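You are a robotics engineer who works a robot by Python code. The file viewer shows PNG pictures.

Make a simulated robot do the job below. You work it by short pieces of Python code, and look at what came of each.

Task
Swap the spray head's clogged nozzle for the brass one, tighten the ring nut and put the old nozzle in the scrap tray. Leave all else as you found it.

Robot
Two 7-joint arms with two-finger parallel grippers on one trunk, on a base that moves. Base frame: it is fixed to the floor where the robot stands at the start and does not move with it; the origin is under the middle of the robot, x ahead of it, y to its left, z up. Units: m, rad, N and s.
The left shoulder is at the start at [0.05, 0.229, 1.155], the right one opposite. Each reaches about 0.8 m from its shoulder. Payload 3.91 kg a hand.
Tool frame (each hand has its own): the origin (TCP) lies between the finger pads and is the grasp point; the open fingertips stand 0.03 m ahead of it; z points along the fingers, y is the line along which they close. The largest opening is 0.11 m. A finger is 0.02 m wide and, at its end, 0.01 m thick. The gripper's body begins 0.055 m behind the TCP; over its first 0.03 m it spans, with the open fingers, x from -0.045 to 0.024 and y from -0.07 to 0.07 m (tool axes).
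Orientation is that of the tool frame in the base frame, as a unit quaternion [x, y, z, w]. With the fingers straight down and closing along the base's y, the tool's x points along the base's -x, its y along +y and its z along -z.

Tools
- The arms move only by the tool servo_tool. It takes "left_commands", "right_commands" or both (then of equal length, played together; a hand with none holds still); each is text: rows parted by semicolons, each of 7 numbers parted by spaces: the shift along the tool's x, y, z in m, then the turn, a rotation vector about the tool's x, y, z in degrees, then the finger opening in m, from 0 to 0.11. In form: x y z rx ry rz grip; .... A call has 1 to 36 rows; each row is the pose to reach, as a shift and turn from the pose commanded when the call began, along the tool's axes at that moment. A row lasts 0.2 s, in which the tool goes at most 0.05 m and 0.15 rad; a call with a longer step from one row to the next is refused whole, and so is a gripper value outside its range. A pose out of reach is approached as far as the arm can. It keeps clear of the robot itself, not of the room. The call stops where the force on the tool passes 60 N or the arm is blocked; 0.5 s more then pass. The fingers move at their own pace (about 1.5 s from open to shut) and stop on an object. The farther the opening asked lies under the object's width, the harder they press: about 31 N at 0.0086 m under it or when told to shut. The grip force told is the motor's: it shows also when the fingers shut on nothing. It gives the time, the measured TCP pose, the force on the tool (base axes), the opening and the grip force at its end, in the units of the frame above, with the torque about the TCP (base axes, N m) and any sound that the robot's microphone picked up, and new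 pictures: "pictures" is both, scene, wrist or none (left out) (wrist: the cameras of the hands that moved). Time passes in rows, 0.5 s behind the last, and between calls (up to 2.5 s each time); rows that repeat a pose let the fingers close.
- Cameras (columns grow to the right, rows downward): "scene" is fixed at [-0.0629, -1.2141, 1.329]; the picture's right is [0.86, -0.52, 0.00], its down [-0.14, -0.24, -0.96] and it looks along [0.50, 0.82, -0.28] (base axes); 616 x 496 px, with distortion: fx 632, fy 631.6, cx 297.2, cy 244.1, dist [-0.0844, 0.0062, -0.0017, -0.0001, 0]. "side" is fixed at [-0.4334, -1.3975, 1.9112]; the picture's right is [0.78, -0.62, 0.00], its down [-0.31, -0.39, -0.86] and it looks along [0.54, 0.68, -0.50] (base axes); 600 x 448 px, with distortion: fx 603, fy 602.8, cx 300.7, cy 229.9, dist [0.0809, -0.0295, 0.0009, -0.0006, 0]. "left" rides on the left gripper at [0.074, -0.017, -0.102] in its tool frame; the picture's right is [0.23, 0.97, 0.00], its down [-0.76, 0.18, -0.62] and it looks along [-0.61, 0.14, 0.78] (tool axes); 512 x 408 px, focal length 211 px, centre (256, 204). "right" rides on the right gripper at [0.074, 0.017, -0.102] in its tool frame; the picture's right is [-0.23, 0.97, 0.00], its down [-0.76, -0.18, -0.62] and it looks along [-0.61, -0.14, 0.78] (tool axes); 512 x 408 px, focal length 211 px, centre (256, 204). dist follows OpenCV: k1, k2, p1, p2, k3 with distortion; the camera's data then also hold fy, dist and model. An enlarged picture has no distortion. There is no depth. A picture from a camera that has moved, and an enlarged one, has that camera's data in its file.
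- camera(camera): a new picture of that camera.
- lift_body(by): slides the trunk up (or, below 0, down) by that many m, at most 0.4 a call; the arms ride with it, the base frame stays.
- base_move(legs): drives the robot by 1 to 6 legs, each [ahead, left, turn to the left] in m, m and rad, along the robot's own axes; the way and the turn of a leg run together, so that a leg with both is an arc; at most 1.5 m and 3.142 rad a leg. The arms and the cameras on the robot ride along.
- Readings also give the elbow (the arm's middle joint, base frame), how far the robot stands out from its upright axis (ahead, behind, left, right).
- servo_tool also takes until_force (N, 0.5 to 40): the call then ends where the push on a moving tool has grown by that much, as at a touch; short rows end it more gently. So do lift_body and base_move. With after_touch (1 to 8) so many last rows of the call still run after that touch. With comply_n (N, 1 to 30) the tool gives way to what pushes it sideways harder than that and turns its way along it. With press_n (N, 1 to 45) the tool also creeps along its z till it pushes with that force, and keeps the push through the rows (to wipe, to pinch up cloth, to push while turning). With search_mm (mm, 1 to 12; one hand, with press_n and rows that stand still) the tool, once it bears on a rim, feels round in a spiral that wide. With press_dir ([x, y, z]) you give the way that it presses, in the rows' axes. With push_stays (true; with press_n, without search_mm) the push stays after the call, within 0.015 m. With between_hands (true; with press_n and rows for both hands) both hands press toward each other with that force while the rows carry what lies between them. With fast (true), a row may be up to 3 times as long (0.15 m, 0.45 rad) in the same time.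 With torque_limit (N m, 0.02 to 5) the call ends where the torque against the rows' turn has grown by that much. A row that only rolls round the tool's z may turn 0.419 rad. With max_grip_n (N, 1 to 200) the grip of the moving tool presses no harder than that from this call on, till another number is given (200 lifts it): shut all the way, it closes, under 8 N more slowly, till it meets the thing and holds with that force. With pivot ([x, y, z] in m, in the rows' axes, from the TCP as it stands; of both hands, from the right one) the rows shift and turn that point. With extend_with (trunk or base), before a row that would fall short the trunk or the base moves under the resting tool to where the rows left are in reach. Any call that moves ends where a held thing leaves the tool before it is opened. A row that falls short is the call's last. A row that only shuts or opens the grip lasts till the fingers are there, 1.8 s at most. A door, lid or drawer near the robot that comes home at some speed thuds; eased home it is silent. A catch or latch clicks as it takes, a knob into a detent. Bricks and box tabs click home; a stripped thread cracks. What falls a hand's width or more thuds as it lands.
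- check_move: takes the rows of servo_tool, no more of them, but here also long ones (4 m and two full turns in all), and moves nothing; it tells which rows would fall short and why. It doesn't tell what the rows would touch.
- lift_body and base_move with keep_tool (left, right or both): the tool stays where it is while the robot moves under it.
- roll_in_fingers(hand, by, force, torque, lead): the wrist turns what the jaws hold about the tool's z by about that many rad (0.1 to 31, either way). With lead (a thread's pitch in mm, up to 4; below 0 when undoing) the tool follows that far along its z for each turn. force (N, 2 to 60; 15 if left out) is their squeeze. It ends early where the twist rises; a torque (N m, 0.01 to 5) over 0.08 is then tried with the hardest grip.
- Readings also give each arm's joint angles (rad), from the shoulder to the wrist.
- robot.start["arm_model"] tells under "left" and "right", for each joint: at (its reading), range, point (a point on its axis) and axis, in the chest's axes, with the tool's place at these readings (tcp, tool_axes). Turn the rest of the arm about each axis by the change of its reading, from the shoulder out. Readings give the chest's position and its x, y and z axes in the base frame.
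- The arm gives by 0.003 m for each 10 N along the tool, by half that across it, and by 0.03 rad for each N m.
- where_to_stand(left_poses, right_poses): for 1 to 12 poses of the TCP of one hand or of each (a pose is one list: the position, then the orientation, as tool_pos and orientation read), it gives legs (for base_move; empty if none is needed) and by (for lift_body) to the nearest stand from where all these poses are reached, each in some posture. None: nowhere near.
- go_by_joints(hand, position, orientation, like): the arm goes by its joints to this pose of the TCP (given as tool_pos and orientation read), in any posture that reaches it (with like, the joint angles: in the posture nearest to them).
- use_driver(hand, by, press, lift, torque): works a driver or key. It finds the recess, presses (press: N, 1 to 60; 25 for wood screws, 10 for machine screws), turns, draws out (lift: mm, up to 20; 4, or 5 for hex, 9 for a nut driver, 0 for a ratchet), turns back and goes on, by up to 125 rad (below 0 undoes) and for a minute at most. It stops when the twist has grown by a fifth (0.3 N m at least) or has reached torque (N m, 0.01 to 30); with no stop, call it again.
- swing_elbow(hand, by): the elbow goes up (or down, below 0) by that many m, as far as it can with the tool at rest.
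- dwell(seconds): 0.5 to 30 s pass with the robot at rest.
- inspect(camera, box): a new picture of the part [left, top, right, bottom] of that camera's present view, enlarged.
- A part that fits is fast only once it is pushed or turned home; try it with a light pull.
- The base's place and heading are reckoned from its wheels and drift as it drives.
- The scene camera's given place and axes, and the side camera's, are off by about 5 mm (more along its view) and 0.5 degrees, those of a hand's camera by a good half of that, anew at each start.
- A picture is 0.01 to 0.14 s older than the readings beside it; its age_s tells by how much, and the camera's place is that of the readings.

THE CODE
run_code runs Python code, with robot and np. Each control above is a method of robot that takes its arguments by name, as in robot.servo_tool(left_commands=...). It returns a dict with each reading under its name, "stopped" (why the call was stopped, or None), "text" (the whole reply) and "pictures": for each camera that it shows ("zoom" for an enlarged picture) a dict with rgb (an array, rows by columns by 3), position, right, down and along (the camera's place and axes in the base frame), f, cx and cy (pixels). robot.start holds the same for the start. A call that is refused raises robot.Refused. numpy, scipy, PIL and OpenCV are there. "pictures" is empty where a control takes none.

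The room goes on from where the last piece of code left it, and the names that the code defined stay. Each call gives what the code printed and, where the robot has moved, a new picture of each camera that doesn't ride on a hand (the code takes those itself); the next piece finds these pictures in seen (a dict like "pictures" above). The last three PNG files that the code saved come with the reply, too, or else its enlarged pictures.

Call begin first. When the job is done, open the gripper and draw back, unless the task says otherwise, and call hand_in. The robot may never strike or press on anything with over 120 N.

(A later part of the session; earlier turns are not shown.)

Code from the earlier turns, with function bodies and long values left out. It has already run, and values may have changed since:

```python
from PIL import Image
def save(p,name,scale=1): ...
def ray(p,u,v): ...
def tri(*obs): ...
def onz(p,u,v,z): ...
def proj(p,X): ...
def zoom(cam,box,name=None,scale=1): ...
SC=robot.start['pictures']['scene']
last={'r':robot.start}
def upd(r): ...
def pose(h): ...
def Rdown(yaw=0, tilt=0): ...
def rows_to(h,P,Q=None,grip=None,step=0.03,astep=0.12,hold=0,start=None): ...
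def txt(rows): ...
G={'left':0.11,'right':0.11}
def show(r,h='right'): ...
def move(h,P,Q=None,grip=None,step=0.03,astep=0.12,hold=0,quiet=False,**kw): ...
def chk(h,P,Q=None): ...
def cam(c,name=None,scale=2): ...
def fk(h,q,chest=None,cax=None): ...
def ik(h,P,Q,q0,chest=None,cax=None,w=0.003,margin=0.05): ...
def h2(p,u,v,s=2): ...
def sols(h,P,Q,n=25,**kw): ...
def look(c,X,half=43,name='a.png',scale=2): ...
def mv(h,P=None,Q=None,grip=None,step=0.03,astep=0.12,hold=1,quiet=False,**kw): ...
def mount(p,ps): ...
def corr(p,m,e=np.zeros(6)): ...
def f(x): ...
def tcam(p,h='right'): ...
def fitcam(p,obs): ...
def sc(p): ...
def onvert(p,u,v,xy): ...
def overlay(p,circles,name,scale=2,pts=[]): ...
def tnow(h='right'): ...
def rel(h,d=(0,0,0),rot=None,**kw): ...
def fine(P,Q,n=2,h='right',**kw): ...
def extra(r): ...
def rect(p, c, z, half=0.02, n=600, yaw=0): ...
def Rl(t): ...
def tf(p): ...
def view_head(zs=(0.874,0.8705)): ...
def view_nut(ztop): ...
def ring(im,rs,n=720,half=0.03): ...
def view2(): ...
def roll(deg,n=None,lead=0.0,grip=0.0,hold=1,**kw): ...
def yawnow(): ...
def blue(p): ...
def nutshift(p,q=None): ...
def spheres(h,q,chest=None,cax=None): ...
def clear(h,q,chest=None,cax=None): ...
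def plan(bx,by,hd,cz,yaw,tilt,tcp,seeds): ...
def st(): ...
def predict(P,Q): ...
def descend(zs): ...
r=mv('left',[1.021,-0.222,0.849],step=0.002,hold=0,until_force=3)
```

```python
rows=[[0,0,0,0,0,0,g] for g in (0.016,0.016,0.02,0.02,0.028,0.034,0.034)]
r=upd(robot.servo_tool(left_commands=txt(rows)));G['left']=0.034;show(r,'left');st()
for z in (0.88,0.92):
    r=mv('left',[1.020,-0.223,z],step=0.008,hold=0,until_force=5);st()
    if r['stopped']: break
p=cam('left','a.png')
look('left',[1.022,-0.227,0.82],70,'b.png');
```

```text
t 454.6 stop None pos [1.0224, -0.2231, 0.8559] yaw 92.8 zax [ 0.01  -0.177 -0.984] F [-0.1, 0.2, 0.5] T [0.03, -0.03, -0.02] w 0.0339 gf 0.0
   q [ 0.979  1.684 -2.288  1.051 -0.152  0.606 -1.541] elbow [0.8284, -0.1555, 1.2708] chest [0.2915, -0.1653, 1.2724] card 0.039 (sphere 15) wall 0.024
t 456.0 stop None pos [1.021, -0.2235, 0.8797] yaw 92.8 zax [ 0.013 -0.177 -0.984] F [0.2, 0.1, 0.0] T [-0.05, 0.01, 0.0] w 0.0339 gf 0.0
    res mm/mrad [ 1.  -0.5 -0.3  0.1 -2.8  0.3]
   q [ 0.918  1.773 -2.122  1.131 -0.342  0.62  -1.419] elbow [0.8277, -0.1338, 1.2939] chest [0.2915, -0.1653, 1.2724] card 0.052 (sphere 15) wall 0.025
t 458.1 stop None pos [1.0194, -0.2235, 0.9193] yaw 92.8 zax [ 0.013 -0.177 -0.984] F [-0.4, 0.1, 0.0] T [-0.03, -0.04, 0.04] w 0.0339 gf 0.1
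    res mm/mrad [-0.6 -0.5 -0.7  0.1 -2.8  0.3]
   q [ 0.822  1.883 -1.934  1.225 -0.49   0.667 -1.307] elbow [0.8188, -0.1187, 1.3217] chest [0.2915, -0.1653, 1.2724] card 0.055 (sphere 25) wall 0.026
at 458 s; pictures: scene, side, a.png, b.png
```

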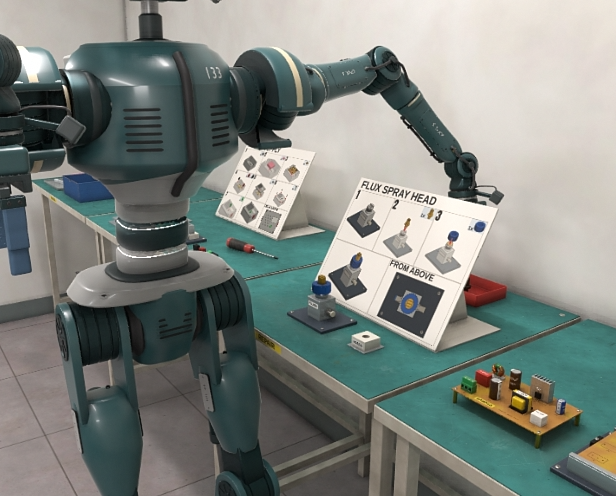

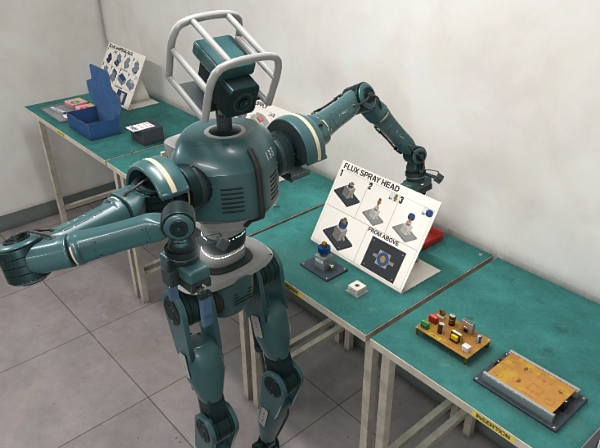

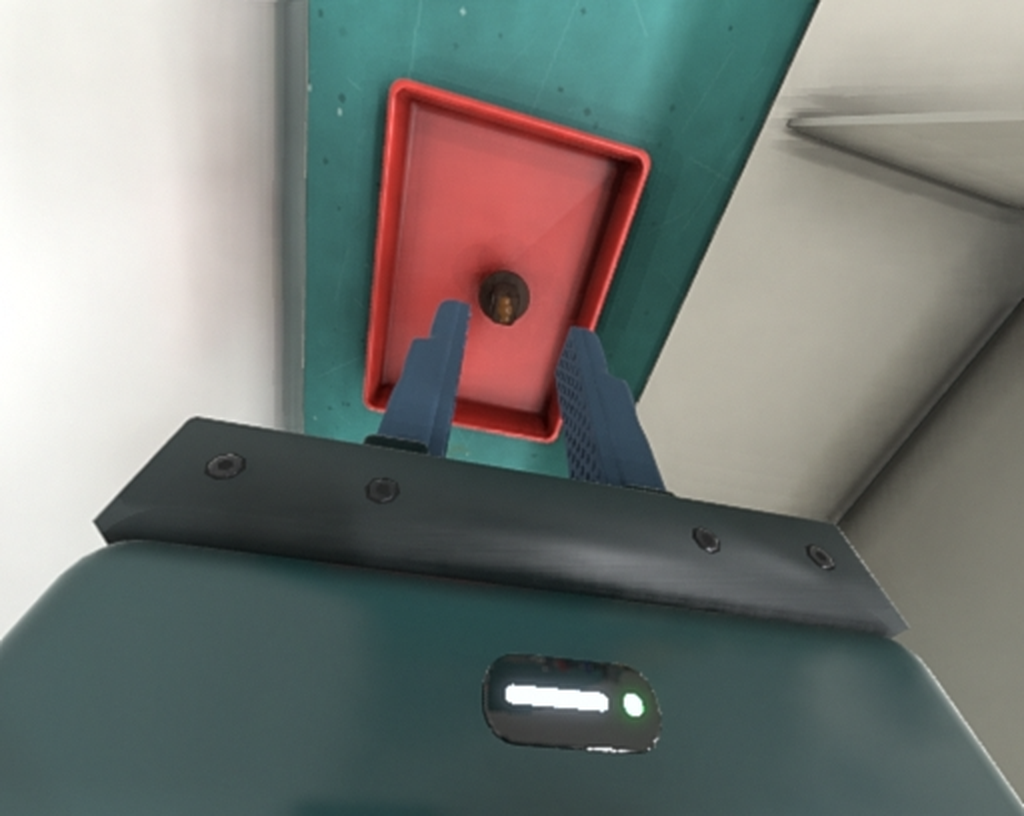

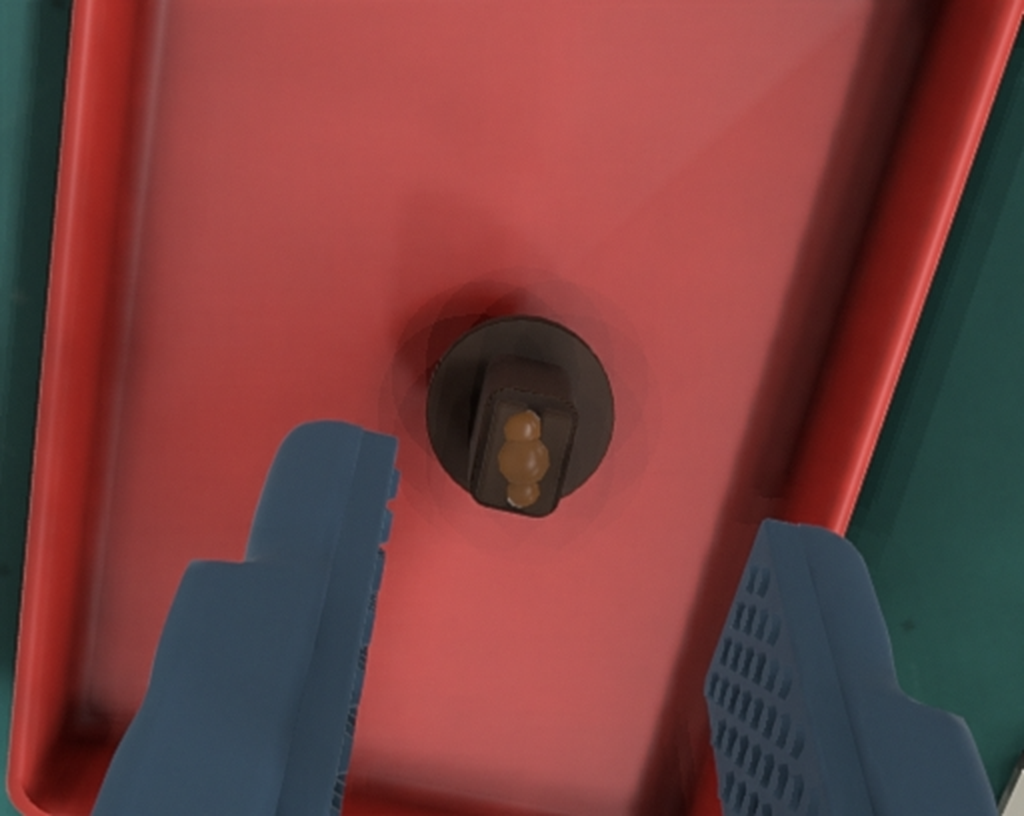

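```python
ok=True
for z in (0.97,1.02,1.07,1.12,1.17):
    c=predict([1.018,-0.223,z],Rl(10))
    if c[0]<0.03 or c[2]>0.002: print('halt',c);ok=False;break
    r=mv('left',[1.018,-0.223,z],step=0.012,hold=0,until_force=5,quiet=True);st()
    if r['stopped']: print(r['stopped']);ok=False;break
if ok:
    mv('left',[0.98,-0.24,1.195],Rdown(92.6),step=0.015);st()
    look('left',[1.022,-0.227,0.82],70,'b.png')
    chk('left',[0.78,-0.42,1.2],Rdown(60))
```

```text
q [ 0.733  2.005 -1.768  1.321 -0.578  0.731 -1.227] elbow [0.8049, -0.1013, 1.3532] chest [0.2915, -0.1653, 1.2724] card 0.054 (sphere 26) wall 0.028
   q [ 0.674  2.11  -1.644  1.372 -0.609  0.82  -1.187] elbow [0.7922, -0.0903, 1.3814] chest [0.2914, -0.1653, 1.2724] card 0.055 (sphere 25) wall 0.028
   q [ 0.628  2.208 -1.539  1.405 -0.618  0.913 -1.161] elbow [0.7759, -0.0846, 1.4065] chest [0.2914, -0.1653, 1.2724] card 0.074 (sphere 25) wall 0.030
   q [ 0.595  2.281 -1.443  1.395 -0.609  1.023 -1.147] elbow [0.7661, -0.0791, 1.4331] chest [0.2914, -0.1653, 1.2724] card 0.109 (sphere 25) wall 0.029
   q [ 0.564  2.346 -1.356  1.363 -0.595  1.136 -1.14 ] elbow [0.7504, -0.0786, 1.445] chest [0.2915, -0.1653, 1.2724] card 0.151 (sphere 25) wall 0.029
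t 471.6 stop None pos [0.9791, -0.2414, 1.1961] yaw 92.8 zax [ 0.004  0.002 -1.   ] F [-0.3, -0.2, 0.3] T [-0.01, 0.01, -0.04] w 0.0339 gf 0.1
    res mm/mrad [-0.9 -1.4  1.1  1.5 -4.2  4.2]
   q [ 0.382  2.456 -1.218  1.52  -0.644  1.171 -0.983] elbow [0.7282, -0.1047, 1.4861] chest [0.2917, -0.1653, 1.2724] card 0.163 (sphere 25) wall 0.069
every row is in reach
at 472 s; pictures: scene, side, b.png
```

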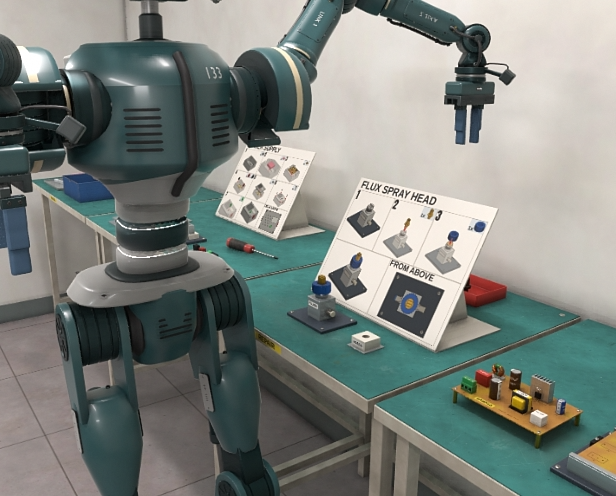

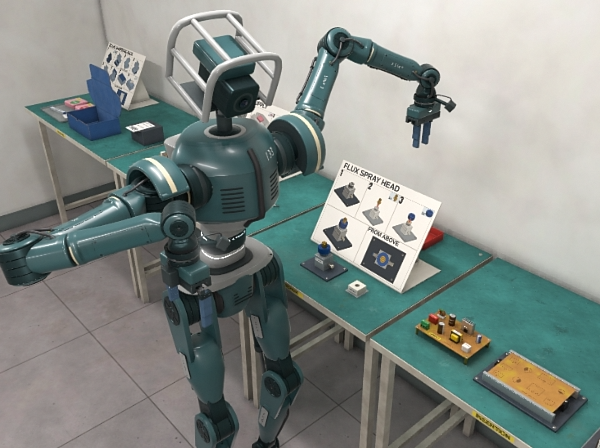

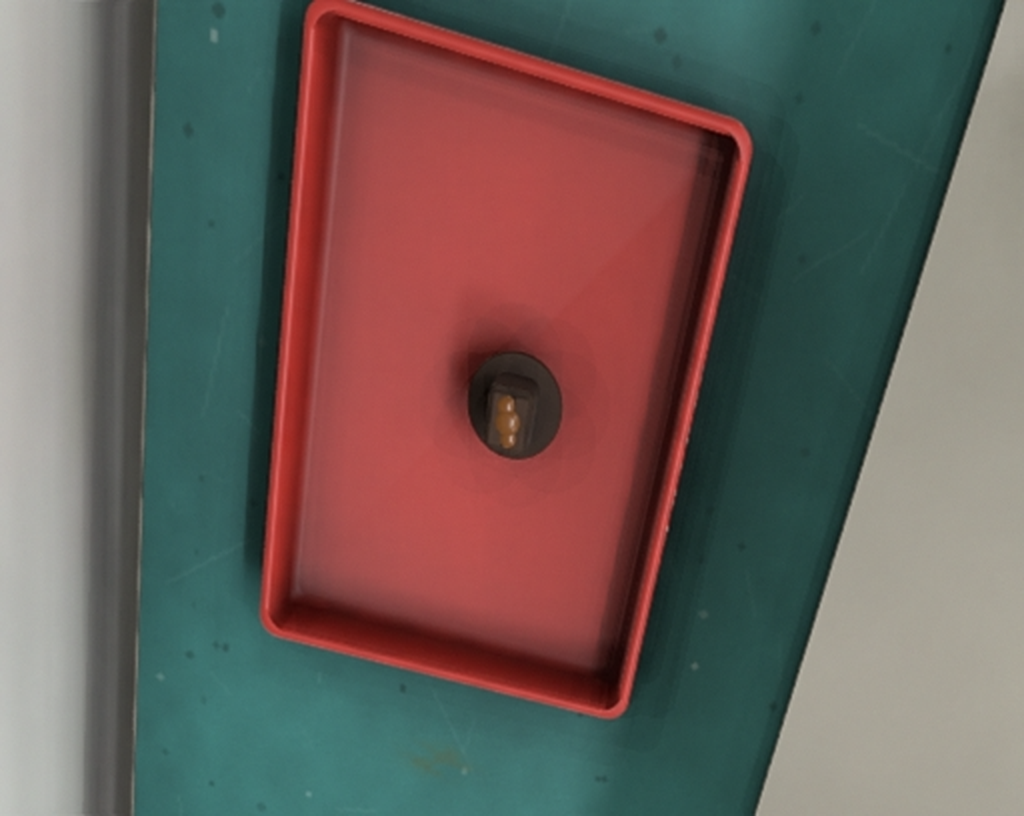

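```python
mv('left',[0.78,-0.42,1.2],Rdown(60),step=0.02);st()
mv('left',grip=0.11,hold=6)
r=upd(robot.base_move(legs=[[0,-0.25,0]]));print(r['stopped'],r['robot x, y, heading'],r['left_tool_pos'])
E=cam('scene')
Image.fromarray(np.hstack([SC['rgb'][130:496,250:616],E['rgb'][130:496,250:616]])).resize((1464,732),Image.LANCZOS).save('a.png')
T3=zoom('scene',[270,250,373,333]);nutshift(T3)
zoom('scene',[280,260,400,360],'b.png',1.5);
```

```text
t 475.0 stop None pos [0.7778, -0.4199, 1.2006] yaw 60.1 zax [ 0.005  0.003 -1.   ] F [0.8, -0.3, 0.2] T [-0.05, 0.0, 0.03] w 0.0339 gf 0.1
    res mm/mrad [-2.2  0.1  0.6  3.  -5.2  1.8]
   q [ 0.375  2.274 -0.478  2.028 -0.981  1.304 -0.515] elbow [0.7624, -0.1275, 1.4593] chest [0.2916, -0.165, 1.2724] card 0.173 (sphere 21) wall 0.278
t 477.5 stop None pos [0.7766, -0.4212, 1.2008] yaw 60.1 zax [ 0.005  0.003 -1.   ] F [-0.4, -0.2, -0.1] T [-0.01, -0.04, -0.02] w 0.1098 gf 0.1
    res mm/mrad [-3.4 -1.2  0.8  3.  -5.2  1.8]
None [0.0287, -0.1818, -1.5] [0.5166, -0.4377, 1.1995]
[('top back L', np.float64(0.0), 0.999), ('top back R', np.float64(0.0), 0.999), ('top front', np.float64(-0.2), 0.932), ('bottom L', np.float64(0.06), 0.992), ('bottom R', np.float64(0.0), 0.99), ('body(ref)', np.float64(-0.04), 0.985), ('plate(ref)', np.float64(0.02), 0.996)]
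at 480 s; pictures: scene, side, a.png, b.png
```

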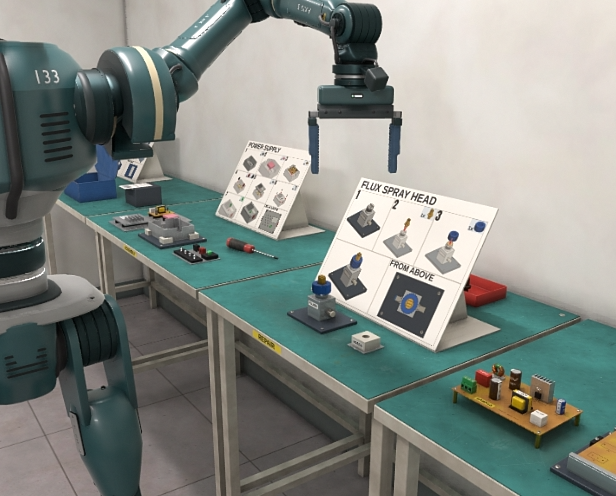

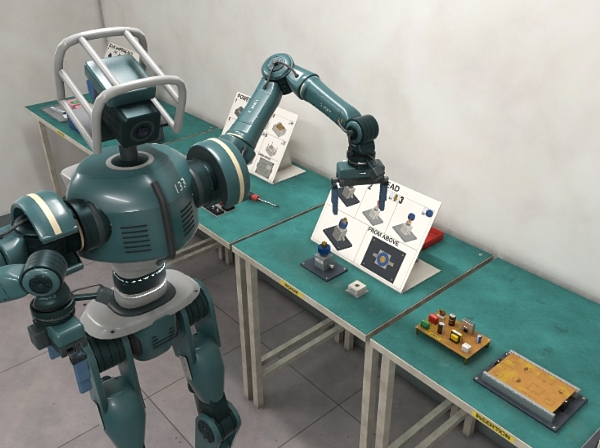

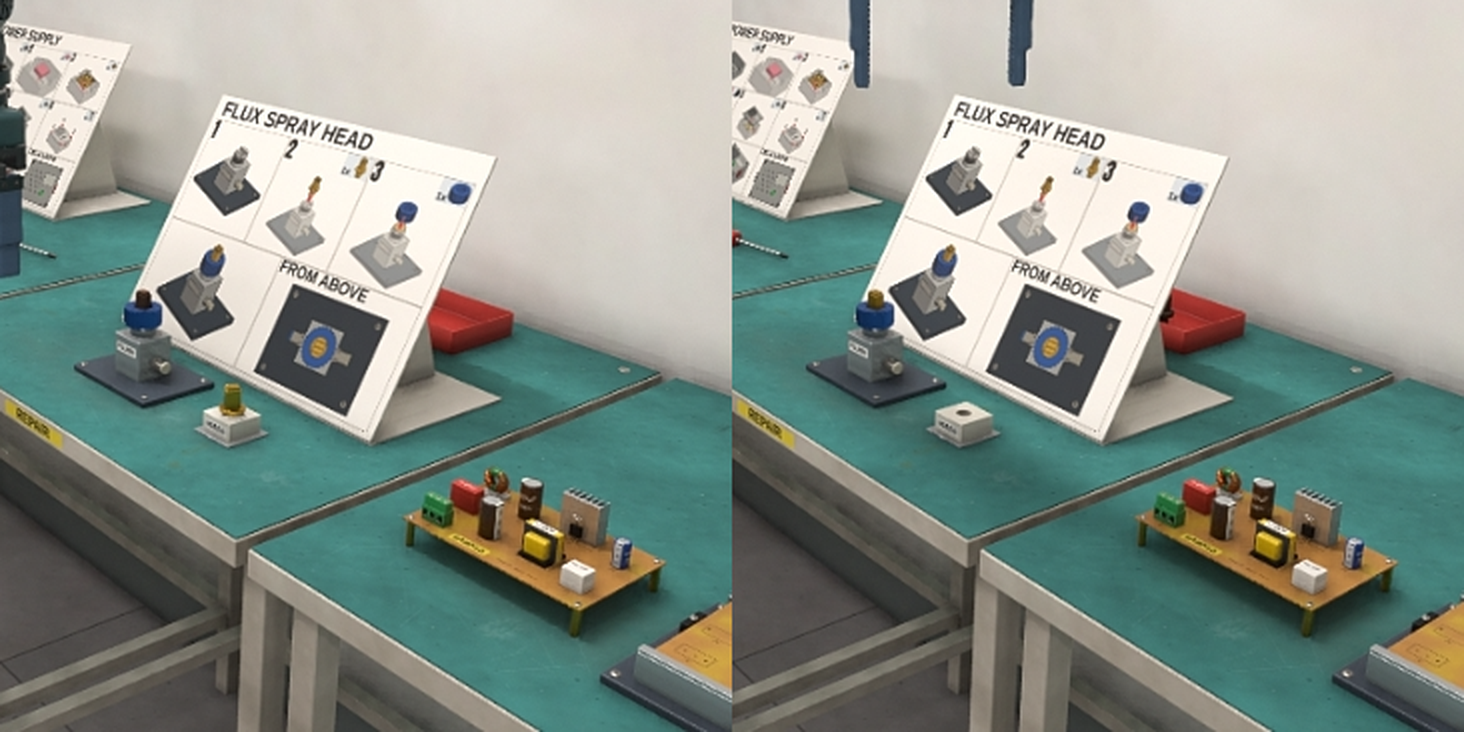

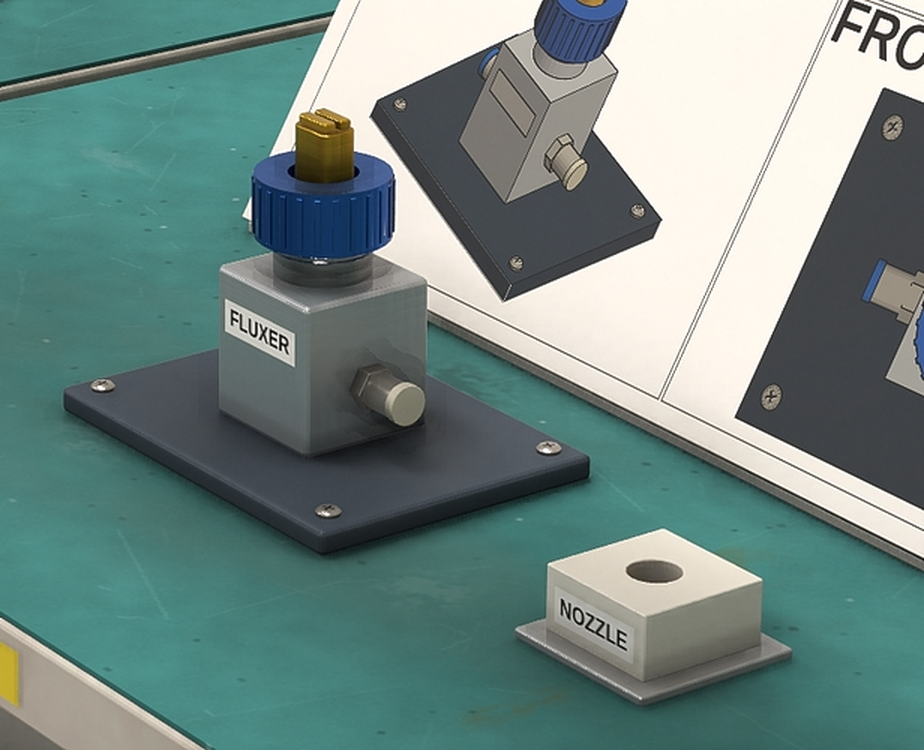

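Request:
hand_in()

```text
Handed in.
```

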